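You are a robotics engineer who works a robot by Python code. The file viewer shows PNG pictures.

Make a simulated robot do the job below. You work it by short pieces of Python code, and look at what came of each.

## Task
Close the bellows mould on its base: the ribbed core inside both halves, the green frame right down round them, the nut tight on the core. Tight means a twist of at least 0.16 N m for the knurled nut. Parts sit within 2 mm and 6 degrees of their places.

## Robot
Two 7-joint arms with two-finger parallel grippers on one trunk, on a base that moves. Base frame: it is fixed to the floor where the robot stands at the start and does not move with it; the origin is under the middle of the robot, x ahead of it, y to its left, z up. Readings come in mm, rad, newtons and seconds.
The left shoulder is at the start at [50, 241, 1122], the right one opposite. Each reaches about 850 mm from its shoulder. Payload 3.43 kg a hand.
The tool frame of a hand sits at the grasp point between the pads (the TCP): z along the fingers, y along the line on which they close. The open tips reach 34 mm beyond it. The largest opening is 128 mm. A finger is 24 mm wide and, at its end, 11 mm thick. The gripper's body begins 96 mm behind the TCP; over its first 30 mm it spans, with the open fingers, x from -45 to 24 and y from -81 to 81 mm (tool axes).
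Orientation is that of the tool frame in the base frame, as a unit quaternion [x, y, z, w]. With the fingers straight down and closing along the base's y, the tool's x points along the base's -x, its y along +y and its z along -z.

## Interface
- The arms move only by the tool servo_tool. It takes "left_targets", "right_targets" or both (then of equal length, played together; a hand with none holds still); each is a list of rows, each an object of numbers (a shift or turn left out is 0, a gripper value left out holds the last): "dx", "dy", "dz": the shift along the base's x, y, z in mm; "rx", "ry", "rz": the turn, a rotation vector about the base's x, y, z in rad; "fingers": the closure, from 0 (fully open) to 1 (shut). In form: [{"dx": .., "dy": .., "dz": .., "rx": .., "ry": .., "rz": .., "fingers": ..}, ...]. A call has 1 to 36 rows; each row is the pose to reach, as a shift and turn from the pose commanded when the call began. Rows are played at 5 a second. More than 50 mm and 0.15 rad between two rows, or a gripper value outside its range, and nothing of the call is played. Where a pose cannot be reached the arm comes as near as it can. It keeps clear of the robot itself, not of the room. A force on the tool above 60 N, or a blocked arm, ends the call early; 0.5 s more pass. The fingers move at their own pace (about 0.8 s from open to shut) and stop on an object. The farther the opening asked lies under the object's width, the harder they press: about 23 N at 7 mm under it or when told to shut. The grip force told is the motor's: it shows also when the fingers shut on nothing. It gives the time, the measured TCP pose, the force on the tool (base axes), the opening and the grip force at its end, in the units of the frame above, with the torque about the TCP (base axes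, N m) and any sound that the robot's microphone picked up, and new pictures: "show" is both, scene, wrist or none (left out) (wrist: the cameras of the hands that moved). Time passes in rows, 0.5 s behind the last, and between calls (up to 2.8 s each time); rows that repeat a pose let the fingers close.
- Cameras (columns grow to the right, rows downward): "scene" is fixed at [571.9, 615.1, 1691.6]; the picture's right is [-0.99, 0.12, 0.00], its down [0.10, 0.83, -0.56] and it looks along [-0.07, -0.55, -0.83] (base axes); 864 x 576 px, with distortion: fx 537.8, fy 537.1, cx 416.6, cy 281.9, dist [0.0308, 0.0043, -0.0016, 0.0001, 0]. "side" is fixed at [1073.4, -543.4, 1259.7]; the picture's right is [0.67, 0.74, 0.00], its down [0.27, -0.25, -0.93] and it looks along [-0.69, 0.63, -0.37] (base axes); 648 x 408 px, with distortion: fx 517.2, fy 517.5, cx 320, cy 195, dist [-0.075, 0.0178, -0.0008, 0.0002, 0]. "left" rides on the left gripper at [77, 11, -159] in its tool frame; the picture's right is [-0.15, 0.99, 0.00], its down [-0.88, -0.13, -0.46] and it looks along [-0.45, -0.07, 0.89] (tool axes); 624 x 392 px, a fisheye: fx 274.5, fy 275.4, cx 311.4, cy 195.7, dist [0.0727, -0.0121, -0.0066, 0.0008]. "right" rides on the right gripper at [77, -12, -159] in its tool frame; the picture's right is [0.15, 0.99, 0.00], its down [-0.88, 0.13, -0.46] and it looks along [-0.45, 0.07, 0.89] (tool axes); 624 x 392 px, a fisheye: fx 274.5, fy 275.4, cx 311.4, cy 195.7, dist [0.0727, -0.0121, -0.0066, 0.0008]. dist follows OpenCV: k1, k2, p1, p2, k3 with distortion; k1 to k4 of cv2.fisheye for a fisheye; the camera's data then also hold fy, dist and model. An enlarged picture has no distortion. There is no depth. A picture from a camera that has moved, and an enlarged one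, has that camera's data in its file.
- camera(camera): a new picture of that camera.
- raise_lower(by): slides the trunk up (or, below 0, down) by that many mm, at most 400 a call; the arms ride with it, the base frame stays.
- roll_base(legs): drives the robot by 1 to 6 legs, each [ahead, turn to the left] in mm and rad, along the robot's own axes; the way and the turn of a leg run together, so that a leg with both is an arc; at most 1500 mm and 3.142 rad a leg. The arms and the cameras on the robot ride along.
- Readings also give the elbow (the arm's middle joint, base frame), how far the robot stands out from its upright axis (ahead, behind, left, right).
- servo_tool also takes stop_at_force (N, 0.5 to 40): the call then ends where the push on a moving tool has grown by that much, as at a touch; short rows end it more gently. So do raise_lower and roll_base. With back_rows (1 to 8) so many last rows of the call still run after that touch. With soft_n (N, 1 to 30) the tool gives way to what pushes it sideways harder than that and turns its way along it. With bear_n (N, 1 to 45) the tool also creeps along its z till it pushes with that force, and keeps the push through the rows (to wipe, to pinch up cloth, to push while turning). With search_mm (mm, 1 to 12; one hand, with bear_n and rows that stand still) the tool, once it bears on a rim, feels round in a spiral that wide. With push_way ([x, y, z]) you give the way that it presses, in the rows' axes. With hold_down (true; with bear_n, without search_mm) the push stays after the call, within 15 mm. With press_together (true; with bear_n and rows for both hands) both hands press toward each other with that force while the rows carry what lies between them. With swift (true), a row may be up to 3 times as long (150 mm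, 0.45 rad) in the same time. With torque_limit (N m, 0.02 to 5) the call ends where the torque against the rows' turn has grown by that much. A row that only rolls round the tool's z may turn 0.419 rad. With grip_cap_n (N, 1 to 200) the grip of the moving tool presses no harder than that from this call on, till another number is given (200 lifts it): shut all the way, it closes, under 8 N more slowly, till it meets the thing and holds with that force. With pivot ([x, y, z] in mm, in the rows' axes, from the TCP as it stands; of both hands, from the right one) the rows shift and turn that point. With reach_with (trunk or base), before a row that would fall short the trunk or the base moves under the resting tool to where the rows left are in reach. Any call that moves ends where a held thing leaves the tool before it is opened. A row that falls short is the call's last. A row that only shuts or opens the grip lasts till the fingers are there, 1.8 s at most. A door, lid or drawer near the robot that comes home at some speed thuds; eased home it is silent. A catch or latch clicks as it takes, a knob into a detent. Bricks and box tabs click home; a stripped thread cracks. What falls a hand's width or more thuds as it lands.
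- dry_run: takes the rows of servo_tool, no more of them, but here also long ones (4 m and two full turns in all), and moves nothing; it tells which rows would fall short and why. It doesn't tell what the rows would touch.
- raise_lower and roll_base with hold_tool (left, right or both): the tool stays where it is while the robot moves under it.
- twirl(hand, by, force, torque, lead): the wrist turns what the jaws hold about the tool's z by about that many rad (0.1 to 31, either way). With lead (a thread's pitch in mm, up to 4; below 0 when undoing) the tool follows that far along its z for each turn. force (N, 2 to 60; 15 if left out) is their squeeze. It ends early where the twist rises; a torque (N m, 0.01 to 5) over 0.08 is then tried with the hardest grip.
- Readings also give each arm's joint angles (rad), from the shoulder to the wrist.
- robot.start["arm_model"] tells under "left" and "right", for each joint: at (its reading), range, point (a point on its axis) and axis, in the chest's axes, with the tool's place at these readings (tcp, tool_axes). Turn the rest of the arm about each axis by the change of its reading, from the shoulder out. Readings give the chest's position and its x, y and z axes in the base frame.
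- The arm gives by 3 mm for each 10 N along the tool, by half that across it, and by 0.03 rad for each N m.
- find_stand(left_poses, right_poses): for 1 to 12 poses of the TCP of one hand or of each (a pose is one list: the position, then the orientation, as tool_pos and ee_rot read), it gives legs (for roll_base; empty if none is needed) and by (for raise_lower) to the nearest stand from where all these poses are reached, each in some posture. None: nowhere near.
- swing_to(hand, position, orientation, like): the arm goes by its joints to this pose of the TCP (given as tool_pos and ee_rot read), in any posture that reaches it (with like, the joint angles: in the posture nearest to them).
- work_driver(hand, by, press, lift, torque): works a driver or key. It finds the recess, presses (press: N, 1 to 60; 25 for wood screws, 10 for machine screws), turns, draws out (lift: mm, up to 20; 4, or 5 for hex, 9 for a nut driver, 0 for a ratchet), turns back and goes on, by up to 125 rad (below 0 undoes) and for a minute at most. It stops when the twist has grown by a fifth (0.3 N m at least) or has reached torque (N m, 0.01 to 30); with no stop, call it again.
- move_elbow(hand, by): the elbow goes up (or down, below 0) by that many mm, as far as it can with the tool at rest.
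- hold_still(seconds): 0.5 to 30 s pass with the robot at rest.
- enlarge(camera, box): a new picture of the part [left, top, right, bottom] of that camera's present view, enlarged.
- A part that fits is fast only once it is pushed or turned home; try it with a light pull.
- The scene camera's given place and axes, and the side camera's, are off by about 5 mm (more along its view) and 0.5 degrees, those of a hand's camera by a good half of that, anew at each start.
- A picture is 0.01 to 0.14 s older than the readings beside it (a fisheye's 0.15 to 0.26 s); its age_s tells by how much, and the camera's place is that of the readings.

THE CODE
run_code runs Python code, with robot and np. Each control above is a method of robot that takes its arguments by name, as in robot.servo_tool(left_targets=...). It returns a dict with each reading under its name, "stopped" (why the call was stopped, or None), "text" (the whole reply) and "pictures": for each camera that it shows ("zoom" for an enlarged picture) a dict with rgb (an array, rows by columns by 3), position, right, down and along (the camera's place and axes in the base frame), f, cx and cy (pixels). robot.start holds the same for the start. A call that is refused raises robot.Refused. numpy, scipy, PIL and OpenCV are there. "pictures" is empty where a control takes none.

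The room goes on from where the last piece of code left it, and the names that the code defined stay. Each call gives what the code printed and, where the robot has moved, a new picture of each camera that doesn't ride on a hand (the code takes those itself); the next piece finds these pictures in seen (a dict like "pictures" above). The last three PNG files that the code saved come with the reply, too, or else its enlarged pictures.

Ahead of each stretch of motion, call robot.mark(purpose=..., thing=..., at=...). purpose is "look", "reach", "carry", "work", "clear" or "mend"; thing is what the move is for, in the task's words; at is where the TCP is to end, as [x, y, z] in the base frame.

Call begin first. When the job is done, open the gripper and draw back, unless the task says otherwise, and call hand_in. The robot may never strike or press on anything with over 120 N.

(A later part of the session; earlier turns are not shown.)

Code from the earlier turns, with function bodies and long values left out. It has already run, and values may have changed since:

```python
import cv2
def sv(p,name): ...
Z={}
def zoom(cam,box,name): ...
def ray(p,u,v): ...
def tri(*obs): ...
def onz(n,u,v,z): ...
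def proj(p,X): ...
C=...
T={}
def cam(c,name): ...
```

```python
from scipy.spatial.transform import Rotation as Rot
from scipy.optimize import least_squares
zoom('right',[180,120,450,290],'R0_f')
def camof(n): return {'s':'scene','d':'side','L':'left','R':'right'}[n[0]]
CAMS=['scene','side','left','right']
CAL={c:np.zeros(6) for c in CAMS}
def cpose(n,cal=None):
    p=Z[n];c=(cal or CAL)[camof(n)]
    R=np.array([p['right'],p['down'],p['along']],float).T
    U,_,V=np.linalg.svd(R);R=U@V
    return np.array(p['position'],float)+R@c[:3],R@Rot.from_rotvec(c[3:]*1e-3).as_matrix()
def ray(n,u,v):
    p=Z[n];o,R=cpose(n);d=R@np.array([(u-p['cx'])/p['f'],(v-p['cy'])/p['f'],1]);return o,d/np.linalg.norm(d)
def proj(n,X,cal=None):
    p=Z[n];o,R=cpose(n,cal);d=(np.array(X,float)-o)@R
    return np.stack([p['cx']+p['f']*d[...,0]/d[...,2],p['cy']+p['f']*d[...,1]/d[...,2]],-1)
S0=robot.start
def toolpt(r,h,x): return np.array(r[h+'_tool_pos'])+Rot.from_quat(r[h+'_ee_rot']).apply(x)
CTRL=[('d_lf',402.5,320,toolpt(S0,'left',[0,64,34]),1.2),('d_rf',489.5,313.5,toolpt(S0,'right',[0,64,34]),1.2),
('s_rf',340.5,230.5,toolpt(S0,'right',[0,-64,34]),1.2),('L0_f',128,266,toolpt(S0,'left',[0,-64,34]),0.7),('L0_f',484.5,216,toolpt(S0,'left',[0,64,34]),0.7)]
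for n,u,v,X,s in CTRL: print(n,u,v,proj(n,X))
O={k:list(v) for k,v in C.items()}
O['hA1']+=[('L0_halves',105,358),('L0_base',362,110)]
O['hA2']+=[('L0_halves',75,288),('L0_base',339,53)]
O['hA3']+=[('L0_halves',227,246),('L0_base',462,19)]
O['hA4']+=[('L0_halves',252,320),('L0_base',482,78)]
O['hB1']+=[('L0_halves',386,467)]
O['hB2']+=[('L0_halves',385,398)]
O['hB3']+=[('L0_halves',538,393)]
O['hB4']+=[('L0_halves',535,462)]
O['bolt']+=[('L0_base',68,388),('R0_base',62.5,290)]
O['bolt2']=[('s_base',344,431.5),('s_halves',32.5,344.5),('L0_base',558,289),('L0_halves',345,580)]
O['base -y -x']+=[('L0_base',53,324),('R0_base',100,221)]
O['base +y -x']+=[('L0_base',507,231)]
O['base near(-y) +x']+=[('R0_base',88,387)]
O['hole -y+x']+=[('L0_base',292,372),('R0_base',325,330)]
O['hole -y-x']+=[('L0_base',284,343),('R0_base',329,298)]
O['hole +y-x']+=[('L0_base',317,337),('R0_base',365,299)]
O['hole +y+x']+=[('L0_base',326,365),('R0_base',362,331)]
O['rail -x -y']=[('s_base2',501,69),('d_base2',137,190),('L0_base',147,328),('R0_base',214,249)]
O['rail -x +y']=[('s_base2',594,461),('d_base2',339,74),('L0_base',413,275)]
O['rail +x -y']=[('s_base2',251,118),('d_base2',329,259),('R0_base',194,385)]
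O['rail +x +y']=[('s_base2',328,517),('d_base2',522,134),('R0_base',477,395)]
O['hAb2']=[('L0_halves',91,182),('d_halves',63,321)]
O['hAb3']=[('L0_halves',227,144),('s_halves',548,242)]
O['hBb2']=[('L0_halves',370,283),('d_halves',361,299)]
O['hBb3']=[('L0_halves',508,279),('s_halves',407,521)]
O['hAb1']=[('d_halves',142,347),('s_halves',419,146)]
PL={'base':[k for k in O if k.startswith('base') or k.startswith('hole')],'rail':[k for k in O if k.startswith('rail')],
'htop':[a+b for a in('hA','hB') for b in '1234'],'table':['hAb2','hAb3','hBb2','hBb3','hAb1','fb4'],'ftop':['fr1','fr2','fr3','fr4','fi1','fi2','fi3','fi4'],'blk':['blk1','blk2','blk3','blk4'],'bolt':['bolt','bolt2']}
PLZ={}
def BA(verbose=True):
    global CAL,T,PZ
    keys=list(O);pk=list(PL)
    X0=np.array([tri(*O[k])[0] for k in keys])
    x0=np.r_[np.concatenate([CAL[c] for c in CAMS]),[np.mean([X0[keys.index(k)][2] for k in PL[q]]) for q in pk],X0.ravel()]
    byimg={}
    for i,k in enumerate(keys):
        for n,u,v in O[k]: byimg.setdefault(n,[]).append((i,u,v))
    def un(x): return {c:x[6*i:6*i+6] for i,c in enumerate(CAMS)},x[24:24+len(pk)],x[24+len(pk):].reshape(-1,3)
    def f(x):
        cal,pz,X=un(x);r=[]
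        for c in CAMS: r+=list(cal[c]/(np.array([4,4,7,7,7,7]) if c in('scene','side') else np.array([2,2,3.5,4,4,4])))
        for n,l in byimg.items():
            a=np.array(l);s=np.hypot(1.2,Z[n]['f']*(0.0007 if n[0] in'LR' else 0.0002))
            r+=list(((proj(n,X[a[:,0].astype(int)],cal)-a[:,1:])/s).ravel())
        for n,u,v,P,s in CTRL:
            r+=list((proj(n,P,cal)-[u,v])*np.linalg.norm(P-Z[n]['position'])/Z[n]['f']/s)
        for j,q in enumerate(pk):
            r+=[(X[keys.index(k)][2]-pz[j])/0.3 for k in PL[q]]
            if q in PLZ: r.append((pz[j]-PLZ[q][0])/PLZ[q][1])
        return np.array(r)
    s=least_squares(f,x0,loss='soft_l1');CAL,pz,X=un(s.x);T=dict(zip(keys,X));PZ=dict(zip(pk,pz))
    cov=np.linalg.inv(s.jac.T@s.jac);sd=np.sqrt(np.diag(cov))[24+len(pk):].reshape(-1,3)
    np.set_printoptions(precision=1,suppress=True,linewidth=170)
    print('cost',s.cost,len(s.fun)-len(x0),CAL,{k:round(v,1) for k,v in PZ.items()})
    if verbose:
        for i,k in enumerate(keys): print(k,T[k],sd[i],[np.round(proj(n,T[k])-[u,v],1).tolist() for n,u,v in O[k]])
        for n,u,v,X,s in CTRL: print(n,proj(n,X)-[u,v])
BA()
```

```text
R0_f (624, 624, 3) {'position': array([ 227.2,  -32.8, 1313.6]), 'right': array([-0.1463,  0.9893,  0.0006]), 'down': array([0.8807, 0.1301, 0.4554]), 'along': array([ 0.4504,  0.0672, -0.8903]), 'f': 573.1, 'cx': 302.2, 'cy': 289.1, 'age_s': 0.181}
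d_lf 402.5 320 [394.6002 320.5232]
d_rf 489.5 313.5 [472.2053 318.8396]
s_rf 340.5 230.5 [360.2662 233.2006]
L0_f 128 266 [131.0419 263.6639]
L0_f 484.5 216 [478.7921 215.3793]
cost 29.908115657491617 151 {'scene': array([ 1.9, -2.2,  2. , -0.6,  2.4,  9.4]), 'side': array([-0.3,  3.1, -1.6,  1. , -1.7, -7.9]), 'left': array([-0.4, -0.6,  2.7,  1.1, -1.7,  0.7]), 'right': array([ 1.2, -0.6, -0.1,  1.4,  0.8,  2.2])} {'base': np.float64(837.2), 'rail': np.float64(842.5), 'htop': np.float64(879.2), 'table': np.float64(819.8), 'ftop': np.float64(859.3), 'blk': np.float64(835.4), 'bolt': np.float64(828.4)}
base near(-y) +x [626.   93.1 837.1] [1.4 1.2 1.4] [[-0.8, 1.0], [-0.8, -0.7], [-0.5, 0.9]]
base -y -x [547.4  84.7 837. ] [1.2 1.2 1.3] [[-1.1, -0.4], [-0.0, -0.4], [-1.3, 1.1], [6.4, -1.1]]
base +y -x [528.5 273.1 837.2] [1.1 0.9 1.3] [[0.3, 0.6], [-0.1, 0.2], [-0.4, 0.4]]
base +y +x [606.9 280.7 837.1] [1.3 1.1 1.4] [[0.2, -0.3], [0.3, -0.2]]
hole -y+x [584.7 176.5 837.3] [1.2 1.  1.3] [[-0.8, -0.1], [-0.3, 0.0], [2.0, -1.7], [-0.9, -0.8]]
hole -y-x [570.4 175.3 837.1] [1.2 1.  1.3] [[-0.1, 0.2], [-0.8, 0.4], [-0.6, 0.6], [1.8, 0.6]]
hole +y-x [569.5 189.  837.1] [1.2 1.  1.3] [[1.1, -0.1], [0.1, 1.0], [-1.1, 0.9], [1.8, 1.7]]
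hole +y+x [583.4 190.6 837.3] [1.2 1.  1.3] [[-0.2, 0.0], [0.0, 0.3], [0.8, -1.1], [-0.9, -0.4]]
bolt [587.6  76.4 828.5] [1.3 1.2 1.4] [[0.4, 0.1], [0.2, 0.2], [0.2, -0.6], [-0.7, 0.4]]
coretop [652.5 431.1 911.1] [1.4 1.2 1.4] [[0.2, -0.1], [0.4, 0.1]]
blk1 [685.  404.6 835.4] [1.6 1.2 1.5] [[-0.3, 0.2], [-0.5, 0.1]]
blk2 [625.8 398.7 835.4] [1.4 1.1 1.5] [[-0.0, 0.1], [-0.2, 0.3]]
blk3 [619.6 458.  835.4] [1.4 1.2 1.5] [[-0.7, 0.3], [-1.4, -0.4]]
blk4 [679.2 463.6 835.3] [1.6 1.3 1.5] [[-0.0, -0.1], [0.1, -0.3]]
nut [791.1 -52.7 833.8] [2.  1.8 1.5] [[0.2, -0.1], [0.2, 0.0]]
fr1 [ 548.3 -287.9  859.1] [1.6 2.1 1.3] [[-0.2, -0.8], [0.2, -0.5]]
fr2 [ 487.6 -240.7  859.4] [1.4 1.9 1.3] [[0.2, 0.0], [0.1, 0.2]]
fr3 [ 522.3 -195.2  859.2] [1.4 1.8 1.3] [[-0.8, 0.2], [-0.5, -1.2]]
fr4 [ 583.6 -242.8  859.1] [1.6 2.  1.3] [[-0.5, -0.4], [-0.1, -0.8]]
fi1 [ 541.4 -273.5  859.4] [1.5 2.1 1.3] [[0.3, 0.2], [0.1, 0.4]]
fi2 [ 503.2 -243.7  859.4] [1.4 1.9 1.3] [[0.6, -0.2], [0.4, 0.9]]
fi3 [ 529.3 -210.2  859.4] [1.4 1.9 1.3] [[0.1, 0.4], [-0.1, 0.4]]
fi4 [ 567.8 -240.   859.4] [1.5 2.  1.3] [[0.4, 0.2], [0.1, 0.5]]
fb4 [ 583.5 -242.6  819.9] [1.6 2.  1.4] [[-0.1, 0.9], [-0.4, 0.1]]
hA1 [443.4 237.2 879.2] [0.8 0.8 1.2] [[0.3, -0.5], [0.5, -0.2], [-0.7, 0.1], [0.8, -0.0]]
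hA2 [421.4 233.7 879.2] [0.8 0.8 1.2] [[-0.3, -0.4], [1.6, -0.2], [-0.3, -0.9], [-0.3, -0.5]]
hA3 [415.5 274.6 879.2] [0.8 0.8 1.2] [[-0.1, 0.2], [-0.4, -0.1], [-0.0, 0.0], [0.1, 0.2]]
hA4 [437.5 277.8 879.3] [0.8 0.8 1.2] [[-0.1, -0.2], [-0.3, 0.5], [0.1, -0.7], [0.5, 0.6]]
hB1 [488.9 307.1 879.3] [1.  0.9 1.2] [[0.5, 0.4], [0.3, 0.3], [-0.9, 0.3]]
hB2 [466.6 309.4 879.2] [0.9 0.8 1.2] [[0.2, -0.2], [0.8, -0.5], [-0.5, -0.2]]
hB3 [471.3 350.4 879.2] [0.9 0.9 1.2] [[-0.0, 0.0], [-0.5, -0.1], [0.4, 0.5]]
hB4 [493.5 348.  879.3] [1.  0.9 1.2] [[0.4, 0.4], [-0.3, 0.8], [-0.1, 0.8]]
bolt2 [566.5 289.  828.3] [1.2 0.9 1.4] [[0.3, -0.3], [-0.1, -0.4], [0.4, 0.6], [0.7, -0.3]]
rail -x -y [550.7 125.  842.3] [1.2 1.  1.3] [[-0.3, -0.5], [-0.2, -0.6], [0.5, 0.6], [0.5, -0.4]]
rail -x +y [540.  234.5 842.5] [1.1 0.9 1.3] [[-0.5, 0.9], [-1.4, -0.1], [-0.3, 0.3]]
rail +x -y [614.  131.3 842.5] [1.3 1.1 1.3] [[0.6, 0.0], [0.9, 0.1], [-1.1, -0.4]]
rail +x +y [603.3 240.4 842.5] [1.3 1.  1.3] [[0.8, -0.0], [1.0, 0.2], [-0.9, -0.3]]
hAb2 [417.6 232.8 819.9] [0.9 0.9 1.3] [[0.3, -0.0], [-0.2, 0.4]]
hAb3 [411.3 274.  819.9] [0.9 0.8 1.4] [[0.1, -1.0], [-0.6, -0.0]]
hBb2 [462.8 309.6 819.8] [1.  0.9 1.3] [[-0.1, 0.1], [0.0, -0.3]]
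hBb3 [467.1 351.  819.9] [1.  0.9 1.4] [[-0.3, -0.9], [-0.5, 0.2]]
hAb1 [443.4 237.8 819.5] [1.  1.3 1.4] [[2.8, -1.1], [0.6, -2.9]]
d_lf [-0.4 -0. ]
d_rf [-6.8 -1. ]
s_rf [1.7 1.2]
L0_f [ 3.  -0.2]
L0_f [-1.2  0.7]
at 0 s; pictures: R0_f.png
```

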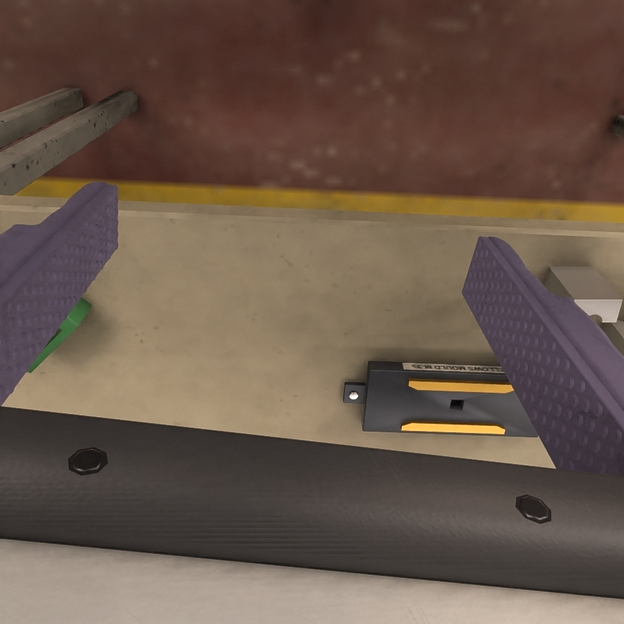

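```python
CTRL+=[('R0_f',118,217.5,toolpt(S0,'right',[0,-64,34]),0.7),('R0_f',471,264,toolpt(S0,'right',[0,64,34]),0.7)]
O['base -y -x']=[o for o in O['base -y -x'] if o[0]!='R0_base']
BA(False)
zt=PZ['table']
print('edge',onz('s_base',612,0,zt),onz('s_base',808,576,zt),onz('s_frame',775,0,zt),onz('s_frame',864,265,zt))
print('frame inner bottom',onz('s_frame',380,251,zt),T['fi1'])
print('rail inner',[onz('s_base2',*uv,PZ['rail']) for uv in[(299,144),(365,468),(468,108),(541,432)]])
print('nut',[onz('s_nut',*uv,T['nut'][2])-T['nut'] for uv in[(319,275),(530,255),(397,263),(448,259)]])
def quat(psi): return (Rot.from_euler('z',psi,degrees=True)*Rot.from_quat([0,1,0,0])).as_quat()
def pose(p,psi): return [float(a) for a in list(p)+list(quat(psi))]
LP=[pose([652,431,885],5.75),pose([652,431,930],5.75),pose([577,183,885],5.75),pose([427,255,880],8),pose([584,113,895],95.75),pose([477,329,880],173.6),pose([570,253,895],95.75)]
RP=[pose([535,-242,865],-38),pose([577,183,980],-84),pose([577,183,885],-84),pose([791,-53,856],-60)]
print(robot.find_stand(left_poses=LP,right_poses=RP)['text'])
print(robot.find_stand(left_poses=LP)['text'])
print(robot.find_stand(right_poses=RP)['text'])
zoom('side',[80,90,300,330],'d_body');zoom('scene',[500,130,780,470],'s_body');zoom('side',[522,172,554,202],'d_stud')
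```

```text
cost 26.828393199875293 153 {'scene': array([ 1.5, -2.2,  2.2, -0.5,  3. ,  9.8]), 'side': array([-0.9,  3.7, -1.7,  1.4, -1.3, -7.1]), 'left': array([-0.4, -0.6,  2.9,  1.7, -2.1,  1.4]), 'right': array([ 0.1, -1.8,  1.1, -0.4,  2.1,  1.7])} {'base': np.float64(836.8), 'rail': np.float64(842.1), 'htop': np.float64(878.9), 'table': np.float64(819.5), 'ftop': np.float64(859.0), 'blk': np.float64(834.9), 'bolt': np.float64(828.0)}
edge [398.8  65.4 819.5] [367.7 379.1 819.5] [ 440.1 -348.5  819.5] [ 431.2 -256.6  819.5]
frame inner bottom [ 543.3 -275.9  819.5] [ 541.  -273.9  859.1]
rail inner [array([602.7, 139.9, 842.1]), array([593.8, 228.8, 842.1]), array([559.9, 135.1, 842.1]), array([551.4, 225. , 842.1])]
nut [array([17.6,  0.6,  0. ]), array([-18.3,   1. ,   0. ]), array([ 4.4, -0.2,  0. ]), array([-4.3,  0. ,  0. ])]
legs: [[0.0, 0.321], [237.2, 0.0], [0.0, -0.059]]
by: 100.0
legs: [[150.0, 0.0]]
by: 0.0
legs: [[0.0, 0.588], [270.4, 0.0], [0.0, -0.326]]
by: 0.0
d_body (411, 648, 3) {'position': array([1073.4, -543.4, 1259.7]), 'right': array([0.7, 0.7, 0. ]), 'down': array([ 0.3, -0.2, -0.9]), 'along': array([-0.7,  0.6, -0.4]), 'f': 867.6, 'cx': 546.4, 'cy': 179.1, 'age_s': 0.091}
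s_body (576, 864, 3) {'position': array([ 571.9,  615.1, 1691.6]), 'right': array([-1. ,  0.1,  0. ]), 'down': array([ 0.1,  0.8, -0.6]), 'along': array([-0.1, -0.6, -0.8]), 'f': 913.2, 'cx': 114.4, 'cy': 256.9, 'age_s': 0.077}
d_stud (411, 648, 3) {'position': array([1073.4, -543.4, 1259.7]), 'right': array([0.7, 0.7, 0. ]), 'down': array([ 0.3, -0.2, -0.9]), 'along': array([-0.7,  0.6, -0.4]), 'f': 6975.4, 'cx': -2655.4, 'cy': 313.2, 'age_s': 0.091}
at 0 s; pictures: scene, side, d_body.png, s_body.png, d_stud.png
```

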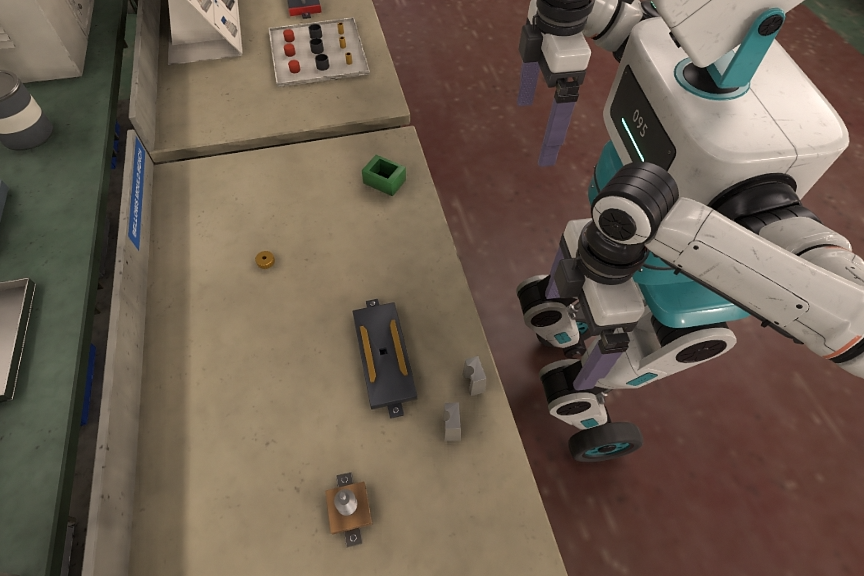

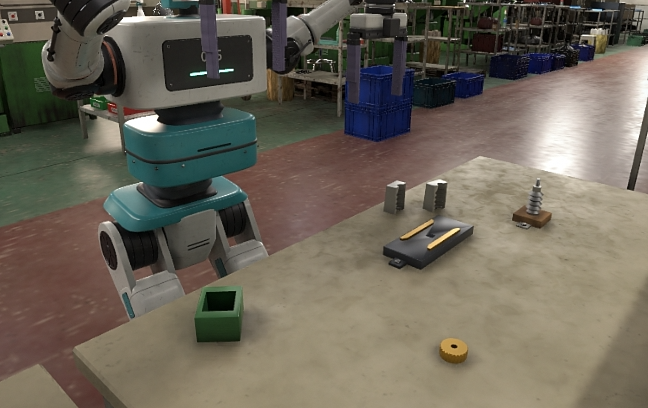

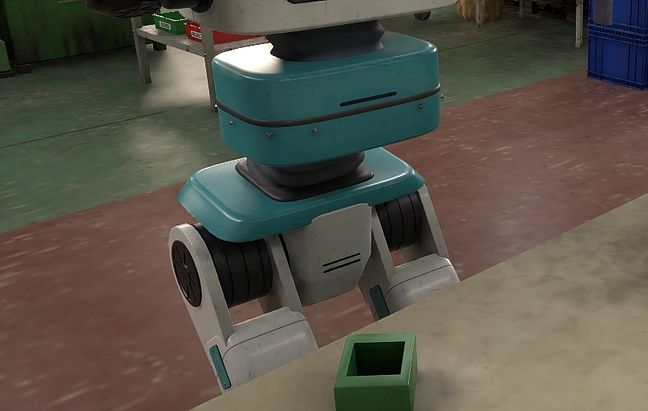

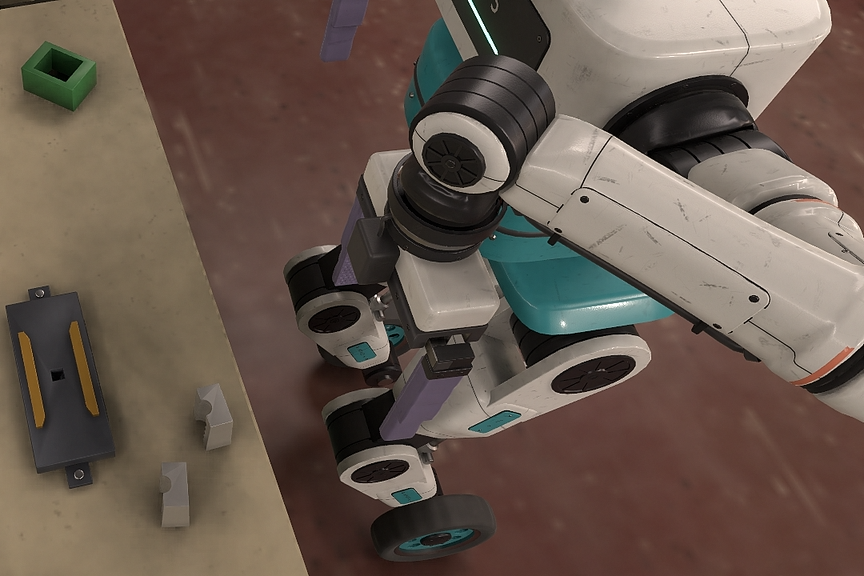

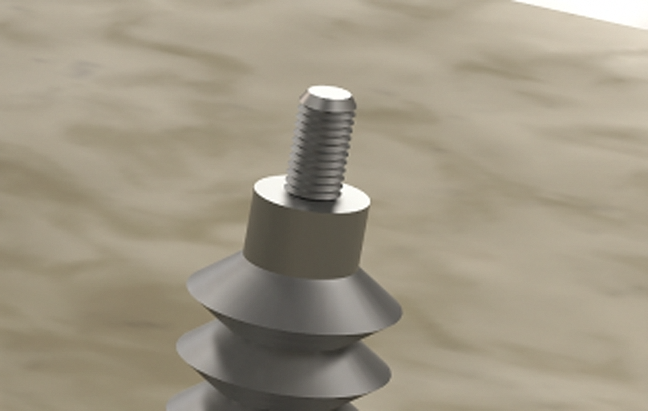

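```python
AM=S0['arm_model']
def fk(h,q):
    m=AM[h];R=np.eye(3);t=np.zeros(3);pts=[]
    for i in range(7):
        p=np.array(m['point'][i]);a=np.array(m['axis'][i]);a=a/np.linalg.norm(a)
        pts.append(R@p+t)
        Ri=Rot.from_rotvec(a*(q[i]-m['at'][i])).as_matrix()
        t=R@(p-Ri@p)+t;R=R@Ri
    return R@np.array(m['tcp'])+t,R@np.array(m['tool_axes']).T,np.array(pts)
for h in('left','right'):
    P=np.array(AM[h]['point']);print(np.linalg.norm(P[3]-P[1]),np.linalg.norm(P[5]-P[3]))
def ik(h,p,psi,st,q0):
    Rb=Rot.from_euler('z',st[2]).as_matrix();c=np.array([st[0],st[1],st[3]])
    pl=Rb.T@(np.array(p)-c);Rl=Rb.T@Rot.from_quat(quat(psi)).as_matrix()
    rg=np.array(AM[h]['range']);lo,hi=rg[:,0]+.04,rg[:,1]-.04
    def f(q):
        t,R,_=fk(h,q);return np.r_[t-pl,300*Rot.from_matrix(R@Rl.T).as_rotvec(),2*(q-q0)]
    s=least_squares(f,np.clip(q0,lo+1e-3,hi-1e-3),bounds=(lo,hi));e=np.linalg.norm(s.fun[:6])
    return s.x,e,Rb@fk(h,s.x)[2][3]+c
np.set_printoptions(precision=2,suppress=True,linewidth=170)
Ls=[([652,431,960],5.75),([652,431,885],5.75),([577,183,885],5.75),([427,255,950],8),([427,255,880],8),([584,113,895],95.75),([477,329,880],173.6),([570,253,895],95.75)]
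Rs=[([535,-242,865],-38),([577,183,980],-84),([577,183,885],-84),([791,-53,856],-60),([577,183,935],-60)]
for st in[(200,20,0.2,1123),(220,40,0.3,1123),(200,10,0.1,1123)]:
    print(st)
    for h,S in(('left',Ls),('right',Rs)):
        q=np.array(AM[h]['at'])
        for p,psi in S:
            q,e,el=ik(h,p,psi,st,q);print(' ',h,p,psi,q,round(e,1),el.round())
```

```text
310.5765928076358 300.60068196862096
310.70613125588625 300.60495671229376
(200, 20, 0.2, 1123)
  left [652, 431, 960] 5.75 [-0.92  2.44  0.76  1.44 -1.03  1.32 -2.77] 0.0 [ 365.  492. 1260.]
  left [652, 431, 885] 5.75 [-1.05  2.44  0.72  1.47 -1.09  1.16 -2.75] 0.0 [ 380.  495. 1232.]
  left [577, 183, 885] 5.75 [-1.11  2.53  1.08  2.06 -1.33  1.13 -1.93] 45.7 [ 404.  475. 1231.]
  left [427, 255, 950] 8 [-0.86  2.25  1.12  2.47 -1.2   1.33 -1.77] 2.5 [ 315.  525. 1252.]
  left [427, 255, 880] 8 [-1.07  2.29  1.01  2.47 -1.47  1.22 -1.69] 9.2 [ 349.  522. 1219.]
  left [584, 113, 895] 95.75 [-1.11  2.53  1.15  2.11 -1.33  1.09 -0.29] 93.5 [ 404.  475. 1232.]
  left [477, 329, 880] 173.6 [-1.    2.09  0.9   2.31 -1.47  1.27  0.84] 0.0 [ 294.  552. 1203.]
  left [570, 253, 895] 95.75 [-1.11  2.5   1.05  1.98 -1.31  1.22 -0.47] 0.0 [ 399.  481. 1229.]
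  right [535, -242, 865] -38 [ 1.49  1.54 -1.59  2.46 -1.65  1.51 -1.35] 0.0 [ 388. -503. 1120.]
  right [577, 183, 980] -84 [ 1.78 -0.03 -1.51  1.42 -1.38  1.65 -0.01] 0.0 [ 587. -116. 1187.]
  right [577, 183, 885] -84 [ 1.63 -0.03 -1.64  1.47 -1.51  1.51  0.02] 0.0 [ 594. -117. 1139.]
  right [791, -53, 856] -60 [ 1.57  0.51 -1.68  1.25 -1.53  1.47 -1.16] 0.0 [ 598. -282. 1122.]
  right [577, 183, 935] -60 [ 1.73 -0.03 -1.6   1.46 -1.41  1.56 -0.41] 0.0 [ 591. -117. 1171.]
(220, 40, 0.3, 1123)
  left [652, 431, 960] 5.75 [-1.02  2.53  0.94  1.45 -1.09  1.36 -2.7 ] 0.0 [ 367.  512. 1249.]
  left [652, 431, 885] 5.75 [-1.11  2.53  0.85  1.5  -1.14  1.18 -2.68] 4.9 [ 377.  516. 1227.]
  left [577, 183, 885] 5.75 [-1.11  2.53  1.12  2.13 -1.35  1.08 -1.94] 81.4 [ 377.  513. 1232.]
  left [427, 255, 950] 8 [-0.88  2.42  1.18  2.46 -1.17  1.25 -1.73] 0.0 [ 326.  525. 1272.]
  left [427, 255, 880] 8 [-1.06  2.49  1.05  2.47 -1.46  1.15 -1.62] 4.3 [ 364.  520. 1238.]
  left [584, 113, 895] 95.75 [-1.11  2.53  1.19  2.18 -1.33  1.04 -0.3 ] 129.8 [ 377.  513. 1233.]
  left [477, 329, 880] 173.6 [-1.    2.29  0.91  2.31 -1.43  1.18  0.9 ] 0.0 [ 312.  553. 1229.]
  left [570, 253, 895] 95.75 [-1.11  2.53  1.1   2.05 -1.32  1.18 -0.47] 30.8 [ 377.  513. 1231.]
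  right [535, -242, 865] -38 [ 1.62  1.82 -1.72  2.47 -1.61  1.53 -1.53] 23.5 [ 374. -484. 1117.]
  right [577, 183, 980] -84 [ 1.88  0.15 -1.61  1.66 -1.26  1.55  0.13] 0.0 [ 629. -113. 1217.]
  right [577, 183, 885] -84 [ 1.74  0.14 -1.75  1.71 -1.43  1.4   0.17] 0.0 [ 638. -107. 1170.]
  right [791, -53, 856] -60 [ 1.68  0.76 -1.83  1.52 -1.48  1.39 -1.06] 0.0 [ 624. -298. 1144.]
  right [577, 183, 935] -60 [ 1.84  0.14 -1.71  1.7  -1.31  1.45 -0.27] 0.0 [ 632. -111. 1203.]
(200, 10, 0.1, 1123)
  left [652, 431, 960] 5.75 [-0.81  2.27  0.67  1.53 -1.09  1.34 -2.75] 0.0 [ 365.  499. 1256.]
  left [652, 431, 885] 5.75 [-0.95  2.27  0.63  1.56 -1.15  1.17 -2.72] 0.0 [ 381.  501. 1231.]
  left [577, 183, 885] 5.75 [-1.11  2.53  1.04  2.04 -1.34  1.17 -1.86] 7.7 [ 448.  443. 1230.]
  left [427, 255, 950] 8 [-0.89  2.08  1.16  2.47 -1.19  1.46 -1.79] 21.7 [ 334.  529. 1221.]
  left [427, 255, 880] 8 [-1.11  2.11  1.04  2.47 -1.47  1.33 -1.74] 28.7 [ 360.  527. 1191.]
  left [584, 113, 895] 95.75 [-1.11  2.53  1.13  2.09 -1.33  1.14 -0.22] 56.0 [ 448.  442. 1232.]
  left [477, 329, 880] 173.6 [-1.04  1.84  0.97  2.39 -1.54  1.41  0.83] 0.0 [ 287.  557. 1163.]
  left [570, 253, 895] 95.75 [-1.11  2.31  1.05  2.08 -1.38  1.28 -0.43] 0.0 [ 406.  492. 1212.]
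  right [535, -242, 865] -38 [ 1.45  1.32 -1.53  2.38 -1.65  1.54 -1.31] 0.0 [ 398. -509. 1112.]
  right [577, 183, 980] -84 [ 1.74 -0.2  -1.46  1.26 -1.43  1.69 -0.1 ] 0.1 [ 559. -115. 1176.]
  right [577, 183, 885] -84 [ 1.59 -0.19 -1.6   1.31 -1.55  1.55 -0.08] 0.0 [ 565. -117. 1127.]
  right [791, -53, 856] -60 [ 1.54  0.3  -1.62  1.07 -1.57  1.5  -1.23] 0.0 [ 581. -268. 1112.]
  right [577, 183, 935] -60 [ 1.69 -0.19 -1.54  1.3  -1.46  1.61 -0.5 ] 0.0 [ 563. -117. 1158.]
at 0 s; pictures: none, as the robot has not moved
```

```python
st=(170,17,0.2,1123)
Ls=[([652,431,975],30),([652,431,885],30),([577,183,885],30),([427,255,950],8),([427,255,880],8),([584,113,895],95.75),([477,329,950],173.6),([477,329,880],173.6),([570,253,895],95.75)]
for h,S,q in(('left',Ls,np.array([2.0,.8,-1.9,1.4,-1.2,1.4,-2.3])),('right',Rs,np.array(AM['right']['at']))):
    for i,(p,psi) in enumerate(S):
        q,e,el=ik(h,p,psi,st,q);print(' ',h,p,psi,q,round(e,1),el.round())
        if h=='left' and i==0: qL=q.copy()
q0=np.array(AM['left']['at']);Rb=Rot.from_euler('z',st[2]).as_matrix();c=np.array([st[0],st[1],st[3]])
for s in np.linspace(0,1,11):
    t,R,P=fk('left',q0+(qL-q0)*s);print((Rb@t+c).round(),(Rb@R)[:,2],(Rb@P[3]+c).round())
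```

```text
left [652, 431, 975] 30 [ 1.98  0.71 -1.98  1.26 -1.24  1.54 -2.34] 0.0 [ 358.  494. 1213.]
  left [652, 431, 885] 30 [ 1.83  0.73 -2.02  1.3  -1.3   1.36 -2.32] 0.0 [ 365.  500. 1178.]
  left [577, 183, 885] 30 [ 1.9   0.42 -1.97  1.79 -1.33  1.26 -1.55] 0.0 [ 422.  425. 1208.]
  left [427, 255, 950] 8 [ 2.11  0.9  -1.89  2.38 -1.25  1.42 -1.8 ] 0.0 [ 302.  526. 1225.]
  left [427, 255, 880] 8 [ 1.96  0.88 -2.01  2.41 -1.51  1.3  -1.73] 0.0 [ 322.  525. 1195.]
  left [584, 113, 895] 95.75 [ 1.92  0.2  -1.96  1.67 -1.24  1.24 -0.33] 0.0 [ 447.  365. 1222.]
  left [477, 329, 950] 173.6 [ 2.29  0.98 -2.18  2.17 -1.25  1.38  0.73] 0.0 [ 265.  537. 1237.]
  left [477, 329, 880] 173.6 [ 2.14  0.97 -2.26  2.2  -1.43  1.23  0.78] 0.0 [ 284.  538. 1214.]
  left [570, 253, 895] 95.75 [ 1.95  0.61 -2.03  1.85 -1.32  1.28 -0.54] 0.0 [ 382.  473. 1214.]
  right [535, -242, 865] -38 [ 1.48  1.46 -1.56  2.35 -1.64  1.52 -1.39] 0.0 [ 380. -499. 1118.]
  right [577, 183, 980] -84 [ 1.75 -0.05 -1.5   1.31 -1.41  1.68 -0.1 ] 0.0 [ 557. -115. 1180.]
  right [577, 183, 885] -84 [ 1.6  -0.04 -1.62  1.36 -1.53  1.53 -0.08] 0.0 [ 563. -117. 1132.]
  right [791, -53, 856] -60 [ 1.55  0.43 -1.64  1.05 -1.55  1.49 -1.27] 0.0 [ 573. -259. 1115.]
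  right [577, 183, 935] -60 [ 1.7  -0.04 -1.58  1.34 -1.44  1.59 -0.51] 0.0 [ 561. -117. 1163.]
[ 428.  374. 1075.] [ 0.  0. -1.] [ 174.  532. 1278.]
[ 432.  423. 1074.] [ 0.08 -0.12 -0.99] [ 136.  547. 1245.]
[ 437.  458. 1058.] [ 0.15 -0.25 -0.96] [ 116.  558. 1203.]
[ 449.  477. 1032.] [ 0.19 -0.37 -0.91] [ 116.  567. 1159.]
[ 472.  476. 1000.] [ 0.21 -0.47 -0.86] [ 134.  572. 1120.]
[502. 460. 971.] [ 0.18 -0.54 -0.82] [ 169.  572. 1094.]
[536. 433. 949.] [ 0.12 -0.57 -0.81] [ 213.  568. 1083.]
[569. 408. 936.] [ 0.05 -0.53 -0.84] [ 261.  559. 1092.]
[599. 393. 932.] [-0.   -0.43 -0.91] [ 305.  544. 1118.]
[627. 400. 942.] [-0.02 -0.24 -0.97] [ 339.  522. 1160.]
[652. 431. 975.] [ 0.  0. -1.] [ 358.  494. 1213.]
at 0 s; pictures: none, as the robot has not moved
```

```python
robot.mark(purpose='reach',thing='ribbed core',at=[428,374,1074])
r=robot.roll_base(legs=[[171,0.2]]);LAST=r
print(r['text'])
def camtcp(h,p):
    Rc=np.array([p['right'],p['down'],p['along']],float).T
    R=Rc@MOUNT[h][1].T
    return np.array(p['position'])-R@MOUNT[h][0],Rot.from_matrix(R)
MOUNT={}
for h,n in(('left','L0'),('right','R0')):
    p=Z[n];Rt=np.array(AM[h]['tool_axes']).T;t=np.array(AM[h]['tcp'])+S0['chest position']
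    MOUNT[h]=(Rt.T@(p['position']-t),Rt.T@np.array([p['right'],p['down'],p['along']]).T);print(MOUNT[h][0])
def fkw(r,h):
    t,R,_=fk(h,r[h+'_joint angles']);A=np.array(r['chest axes']).T
    return A@t+r['chest position']
for h in('left','right'):
    p=robot.camera(camera=h)['pictures'][h];t,R=camtcp(h,p);print(h,t,r[h+'_tool_pos'],fkw(r,h),R.as_quat().round(4).tolist())
```

```text
t: 1.8
left_tool_pos: [427.7, 374.3, 1072.9]
left_ee_rot: [-0.101, 0.995, 0.001, -0.001]
left_contact_force: [-0.2, -0.7, 0.0]
left_torque: [-0.02, -0.01, 0.0]
left_grip_width: 127.9
left_grasp_force: 0.0
left_joint angles: [-0.257, 2.087, 0.719, 2.105, -0.932, 1.639, -2.332]
left_elbow: [174.8, 533.2, 1278.0]
right_tool_pos: [470.8, 57.1, 1154.4]
right_ee_rot: [-0.099, 0.995, 0.0, 0.0]
right_contact_force: [-0.2, -0.1, -0.5]
right_torque: [0.0, -0.02, 0.0]
right_grip_width: 128.0
right_grasp_force: 0.1
right_joint angles: [1.984, 0.206, -1.105, 1.71, -1.04, 2.011, -1.419]
right_elbow: [551.0, -200.1, 1254.4]
trunk travel left (down, up): [-293.0, 108.0]
robot x, y, heading: [169.3, 18.5, 0.201]
stands out: [391.0, 280.0, 577.0, 349.0]
chest position: [169.0, 16.5, 1122.5]
chest axes: [[0.9803, 0.1978, -0.0002], [-0.1978, 0.9803, 0.0], [0.0002, 0.0, 1.0]]
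[  77.42   11.07 -158.34]
[  76.65  -11.95 -158.28]
left [ 427.02  374.36 1073.88] [427.7, 374.3, 1072.9] [ 427.45  373.81 1074.33] [-0.1006, 0.9949, -0.0006, -0.0006]
right [ 470.44   57.21 1155.41] [470.8, 57.1, 1154.4] [ 470.85   56.46 1154.74] [-0.0997, 0.995, -0.0001, -0.0]
at 2 s; pictures: scene, side
```

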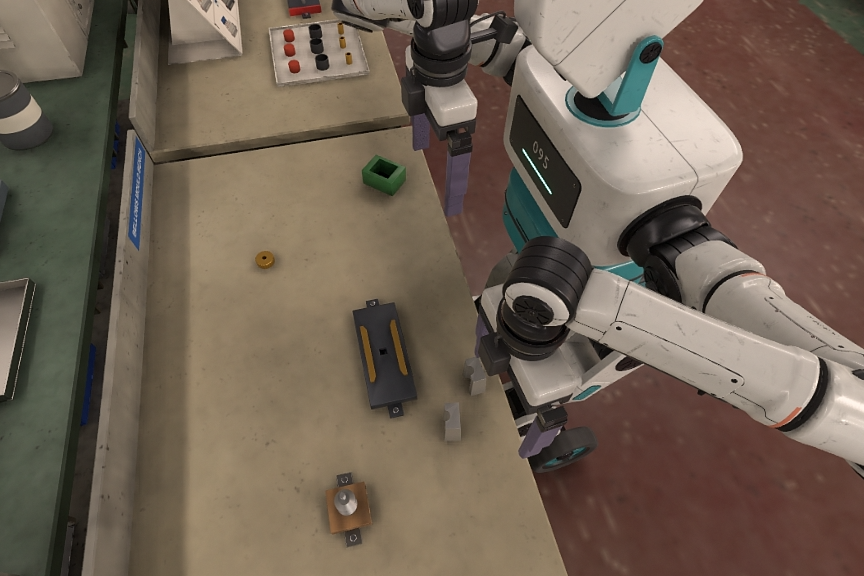

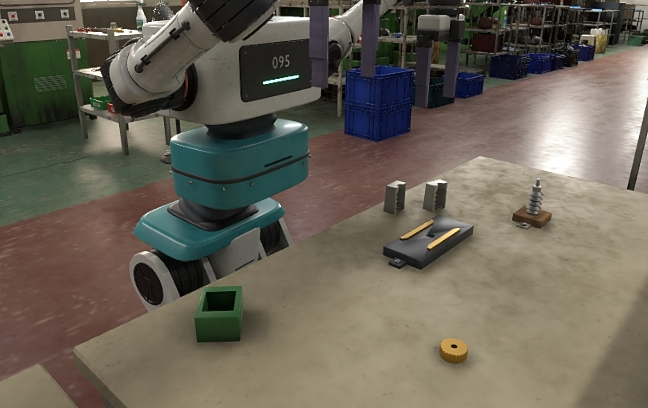

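```python
def fish(h,X):
    p=robot.camera(camera=h)['pictures'][h]
    R=np.array([p['right'],p['down'],p['along']],float).T;d=(np.atleast_2d(np.array(X,float))-p['position'])@R
    K=np.array([[p['f'],0,p['cx']],[0,p['fy'],p['cy']],[0,0,1]])
    if h in('left','right'): return cv2.fisheye.projectPoints(d[None],np.zeros(3),np.zeros(3),K,np.array(p['dist'],float))[0].reshape(-1,2)
    return cv2.projectPoints(d,np.zeros(3),np.zeros(3),K,np.array(p['dist'],float))[0].reshape(-1,2)
def zoom(cam,box,name):
    p=robot.enlarge(camera=cam,box=[int(round(b)) for b in box])['pictures']['zoom'];Z[name]=p;sv(p,name+'.png');return p
def look(h,X,rad,name):
    X=np.array(X,float);uv=fish(h,[X+rad*np.array(d) for d in[(1,0,0),(-1,0,0),(0,1,0),(0,-1,0),(0,0,1),(0,0,-1)]])
    W,H={'scene':(864,576),'side':(648,408)}.get(h,(624,392))
    lo=np.maximum(uv.min(0),0);hi=np.minimum(uv.max(0),[W,H]);return zoom(h,[*lo,*hi],name)
def RY(psi): return Rot.from_quat(quat(psi))
def row(p0,R0,p,R,f=None):
    d=np.array(p,float)-p0;w=(R*R0.inv()).as_rotvec()
    o=dict(dx=float(d[0]),dy=float(d[1]),dz=float(d[2]),rx=float(w[0]),ry=float(w[1]),rz=float(w[2]))
    if f is not None:o['fingers']=float(np.clip(f,0,1))
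    return o
p0=np.array(r['left_tool_pos']);R0=Rot.from_quat(r['left_ee_rot'])
seq=[([652,431,975],30),([652,431,885],30),([652,431,930],30),([577,183,930],30),([577,183,885],30),([577,183,960],30),([427,255,950],8),([427,255,880],8),([427,255,930],8),([560,113,920],95.75),([584,113,895],95.75)]
print(robot.dry_run(left_targets=[row(p0,R0,p,RY(s)) for p,s in seq])['text'])
look('left',[460,290,860],80,'L1_halves');look('right',[577,183,837],120,'R1_base');look('left',[652,431,870],70,'L1_core')
```

```text
left hand would fall short: row 4, 5, 6, 7, 10, 11 (row 4: joint 1, 2 at its end (1 is at the shoulder); short by 77.0 mm and 0.0 rad; another posture of the arm reaches the last pose; with reach_with the robot looks for a place from which the rows are in reach)
at 2 s; pictures: scene, side, L1_halves.png, R1_base.png, L1_core.png
```

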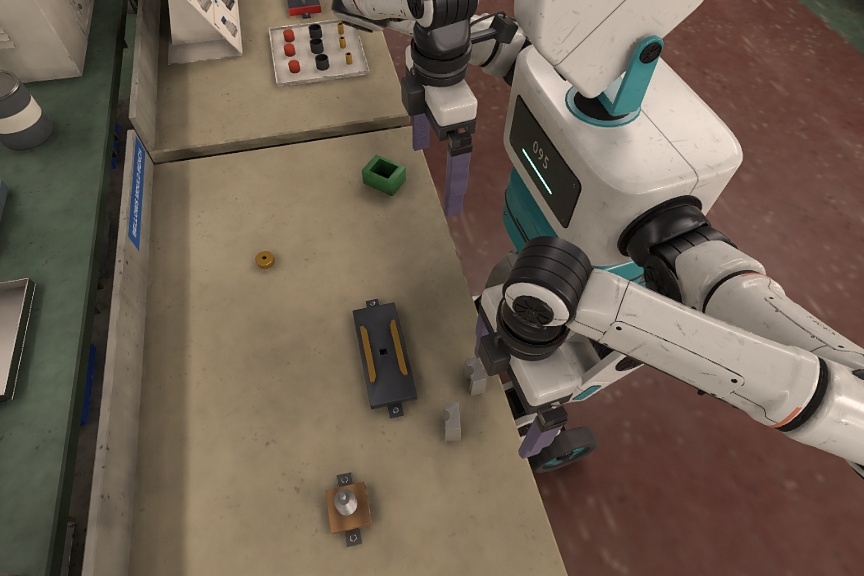

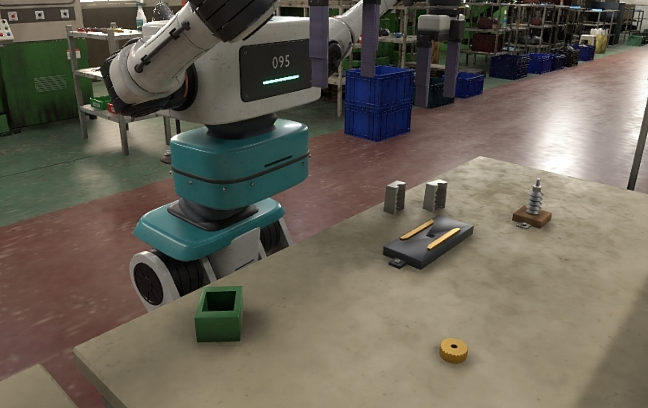

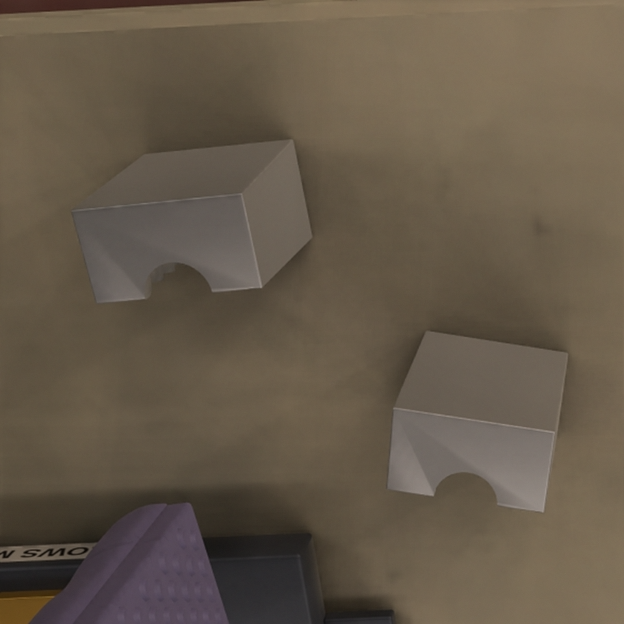

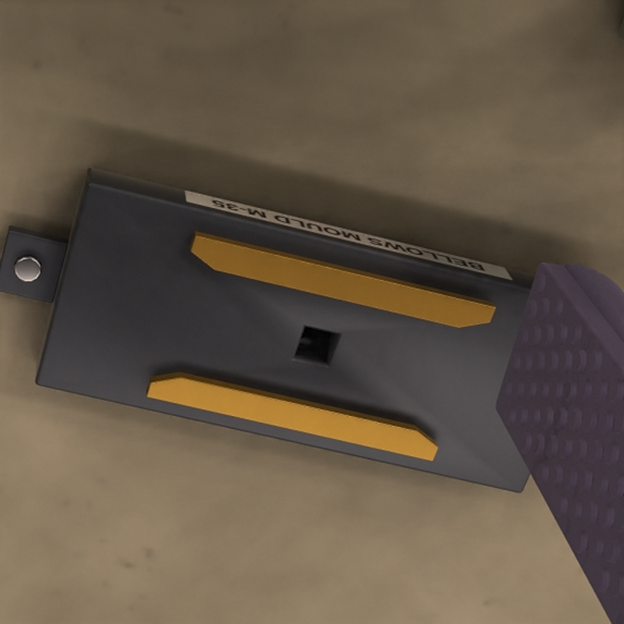

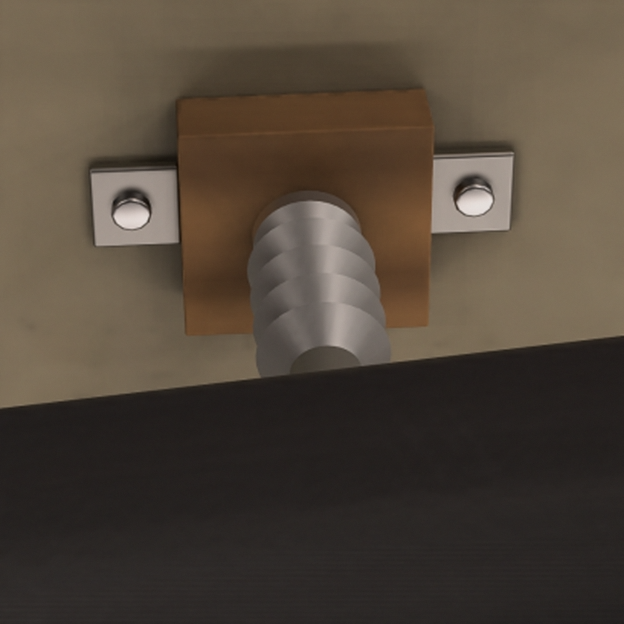

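```python
def add(n,d):
    for k,uv in d.items(): O.setdefault(k,[]).append((n,*uv))
add('L1_halves',{'hA1':(96,302),'hA2':(73,211),'hA3':(242,194),'hA4':(261,287),'hAb2':(146,154),'hAb3':(293,140),'hB1':(388,488),'hB2':(394,408),'hB3':(555,432),'hB4':(544,512),'hBb2':(427,331),'hBb3':(568,353)})
add('R1_base',{'bolt':(28,269),'base -y -x':(86,182),'base near(-y) +x':(36,384),'base +y +x':(523,493),'hole -y+x':(293,361),'hole -y-x':(303,324),'hole +y-x':(341,332),'hole +y+x':(331,368),'rail -x -y':(194,236),'rail -x +y':(495,309),'rail +x -y':(147,396),'rail +x +y':(432,460)})
add('L1_core',{'blk1':(186,336),'blk2':(177,137),'blk3':(434,125),'blk4':(429,326),'kb1':(131,214),'kb2':(474.5,201)})
add('s_core',{'kb1':(396.5,93),'kb2':(452,465)});add('d_core',{'kb1':(274,319)});PL['bolt']+=['kb1','kb2']
BA(False)
st=(169,16.5,0.2,1122.5)
for P in([640,428,1030],):
    qL,e,el=ik('left',P,30,st,np.array([1.8,.8,-1.6,1.4,-1.3,1.6,-2.3]));print(qL.round(2).tolist(),e)
    for s in np.linspace(0,1,11):
        t,R,Pp=fk('left',q0+(qL-q0)*s);print((Rb@t+c).round(),[(Rb@(t+R@[0,y,34])+c).round() for y in(-70,70)],(Rb@Pp[3]+c).round())
for k in['coretop','blk1','blk2','blk3','blk4']:print(k,T[k])
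print(np.mean([T[k] for k in T if k.startswith('hole')],0))
```

```text
cost 49.84488008714229 215 {'scene': array([ 2.2, -0. ,  0.2,  0.5,  1.4,  6.1]), 'side': array([ 2.5,  4.6, -3.9,  1.6, -3.9, -9.4]), 'left': array([-1.4, -0.3,  0.7,  3.2,  2.8, -0.7]), 'right': array([ 0. , -1.8, -1.2, -0.5,  2.5, -0.7])} {'base': np.float64(836.1), 'rail': np.float64(841.5), 'htop': np.float64(878.5), 'table': np.float64(818.8), 'ftop': np.float64(858.3), 'blk': np.float64(834.4), 'bolt': np.float64(826.4)}
[1.91, 0.74, -1.66, 1.25, -1.38, 1.78, -2.3] 0.007290112046005149
[ 428.  374. 1075.] [array([ 442.,  306., 1041.]), array([ 414.,  443., 1041.])] [ 174.  532. 1278.]
[ 432.  425. 1080.] [array([ 461.,  358., 1054.]), array([ 407.,  486., 1038.])] [ 137.  546. 1246.]
[ 434.  465. 1071.] [array([ 475.,  400., 1055.]), array([ 403.,  516., 1021.])] [ 117.  558. 1206.]
[ 442.  489. 1050.] [array([ 489.,  427., 1043.]), array([409., 530., 993.])] [ 115.  566. 1163.]
[ 461.  496. 1024.] [array([ 510.,  436., 1024.]), array([426., 529., 963.])] [ 131.  571. 1125.]
[489. 487. 999.] [array([ 538.,  427., 1003.]), array([453., 516., 937.])] [ 163.  573. 1098.]
[522. 468. 982.] [array([568., 405., 986.]), array([486., 497., 920.])] [ 206.  570. 1085.]
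[557. 444. 975.] [array([599., 379., 975.]), array([520., 478., 915.])] [ 252.  561. 1090.]
[589. 426. 979.] [array([627., 358., 970.]), array([553., 468., 924.])] [ 297.  547. 1113.]
[617. 419. 996.] [array([652., 352., 975.]), array([582., 471., 949.])] [ 333.  527. 1151.]
[ 641.  428. 1030.] [array([676., 368., 996.]), array([606., 489., 996.])] [ 357.  500. 1201.]
coretop [652.4 433.2 910.5]
blk1 [685.  406.7 834.4]
blk2 [625.8 400.4 834.5]
blk3 [619.2 459.9 834.4]
blk4 [679.  465.9 834.4]
[577.5 184.  836.2]
at 2 s; pictures: none, as the robot has not moved
```

```python
robot.mark(purpose='reach',thing='ribbed core',at=[652,433,886])
r=robot.swing_to(hand='left',position=[645,430,1030],orientation=quat(30).tolist(),like=qL.tolist());LAST=r
print(r['text'])
look('left',[652,432,870],65,'L2_core');cam('left','L2')
print(camtcp('left',Z['L2_core'])[0],fkw(r,'left'))
```

```text
t: 6.4
left_tool_pos: [645.8, 431.9, 1030.3]
left_ee_rot: [-0.26, 0.966, 0.002, -0.001]
left_contact_force: [-0.5, -0.2, 0.1]
left_torque: [-0.02, 0.02, -0.03]
left_grip_width: 127.9
left_grasp_force: 0.1
left_joint angles: [1.885, 0.728, -1.627, 1.211, -1.405, 1.799, -2.32]
left_elbow: [359.9, 498.5, 1195.0]
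right_tool_pos: [471.2, 57.2, 1154.5]
right_ee_rot: [-0.1, 0.995, 0.0, 0.0]
right_contact_force: [-1.0, 0.0, 0.8]
right_torque: [0.0, 0.0, -0.01]
right_grip_width: 128.0
right_grasp_force: 0.0
right_joint angles: [1.991, 0.209, -1.112, 1.709, -1.037, 2.005, -1.422]
right_elbow: [546.7, -200.6, 1257.4]
trunk travel left (down, up): [-293.0, 108.0]
robot x, y, heading: [169.8, 17.4, 0.198]
stands out: [597.0, 280.0, 494.0, 349.0]
chest position: [169.4, 16.6, 1122.1]
chest axes: [[0.9802, 0.198, 0.0], [-0.198, 0.9802, 0.0], [0.0, 0.0, 1.0]]
L2 {'position': array([ 573.8,  400.9, 1189.9]), 'right': array([-0.4,  0.9,  0. ]), 'down': array([0.8, 0.3, 0.5]), 'along': array([ 0.4,  0.2, -0.9]), 'f': 274.5, 'cx': 311.4, 'cy': 195.7, 'fy': 275.4, 'dist': array([ 0.1, -0. , -0. ,  0. ]), 'model': 'fisheye', 'age_s': 0.219}
[ 646.   430.7 1031.5] [ 645.3  430.9 1031. ]
at 6 s; pictures: scene, side, L2_core.png, L2.png
```

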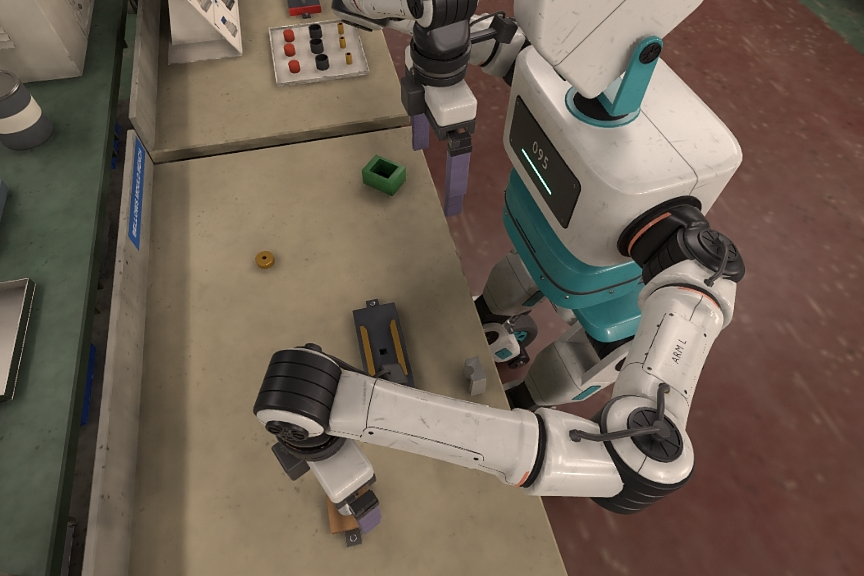

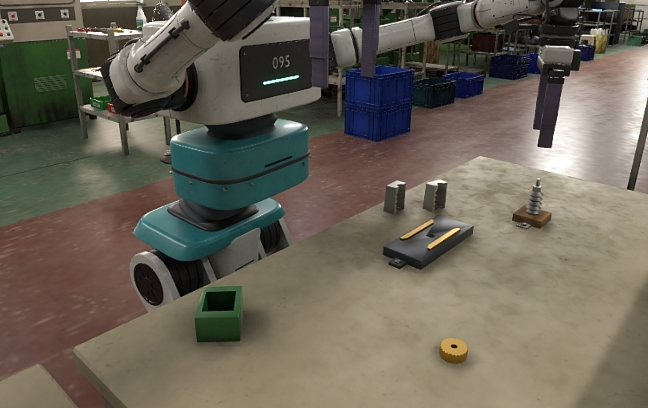

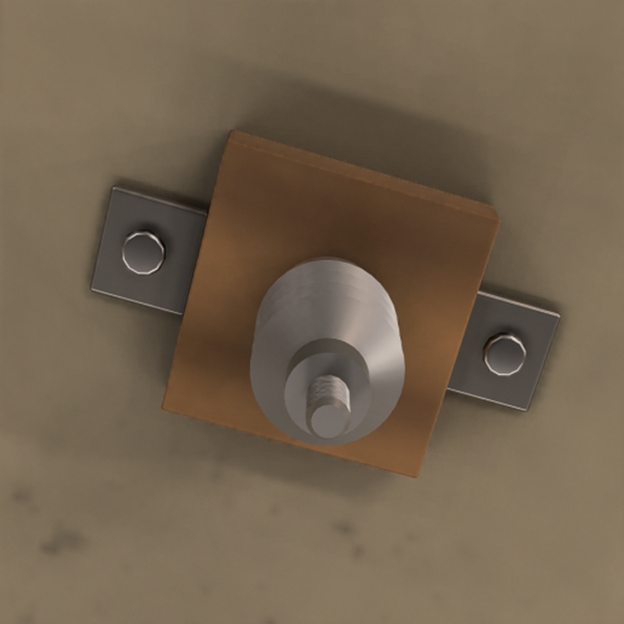

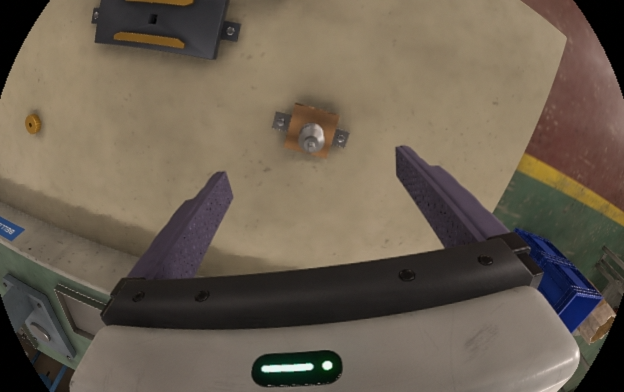

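```python
zoom('left',[85,0,250,70],'L2_base');look('left',T['nut'],40,'L2_nut');look('side',[645,430,960],75,'d_2')
```

```text
at 6 s; pictures: L2_base.png, L2_nut.png, d_2.png
```

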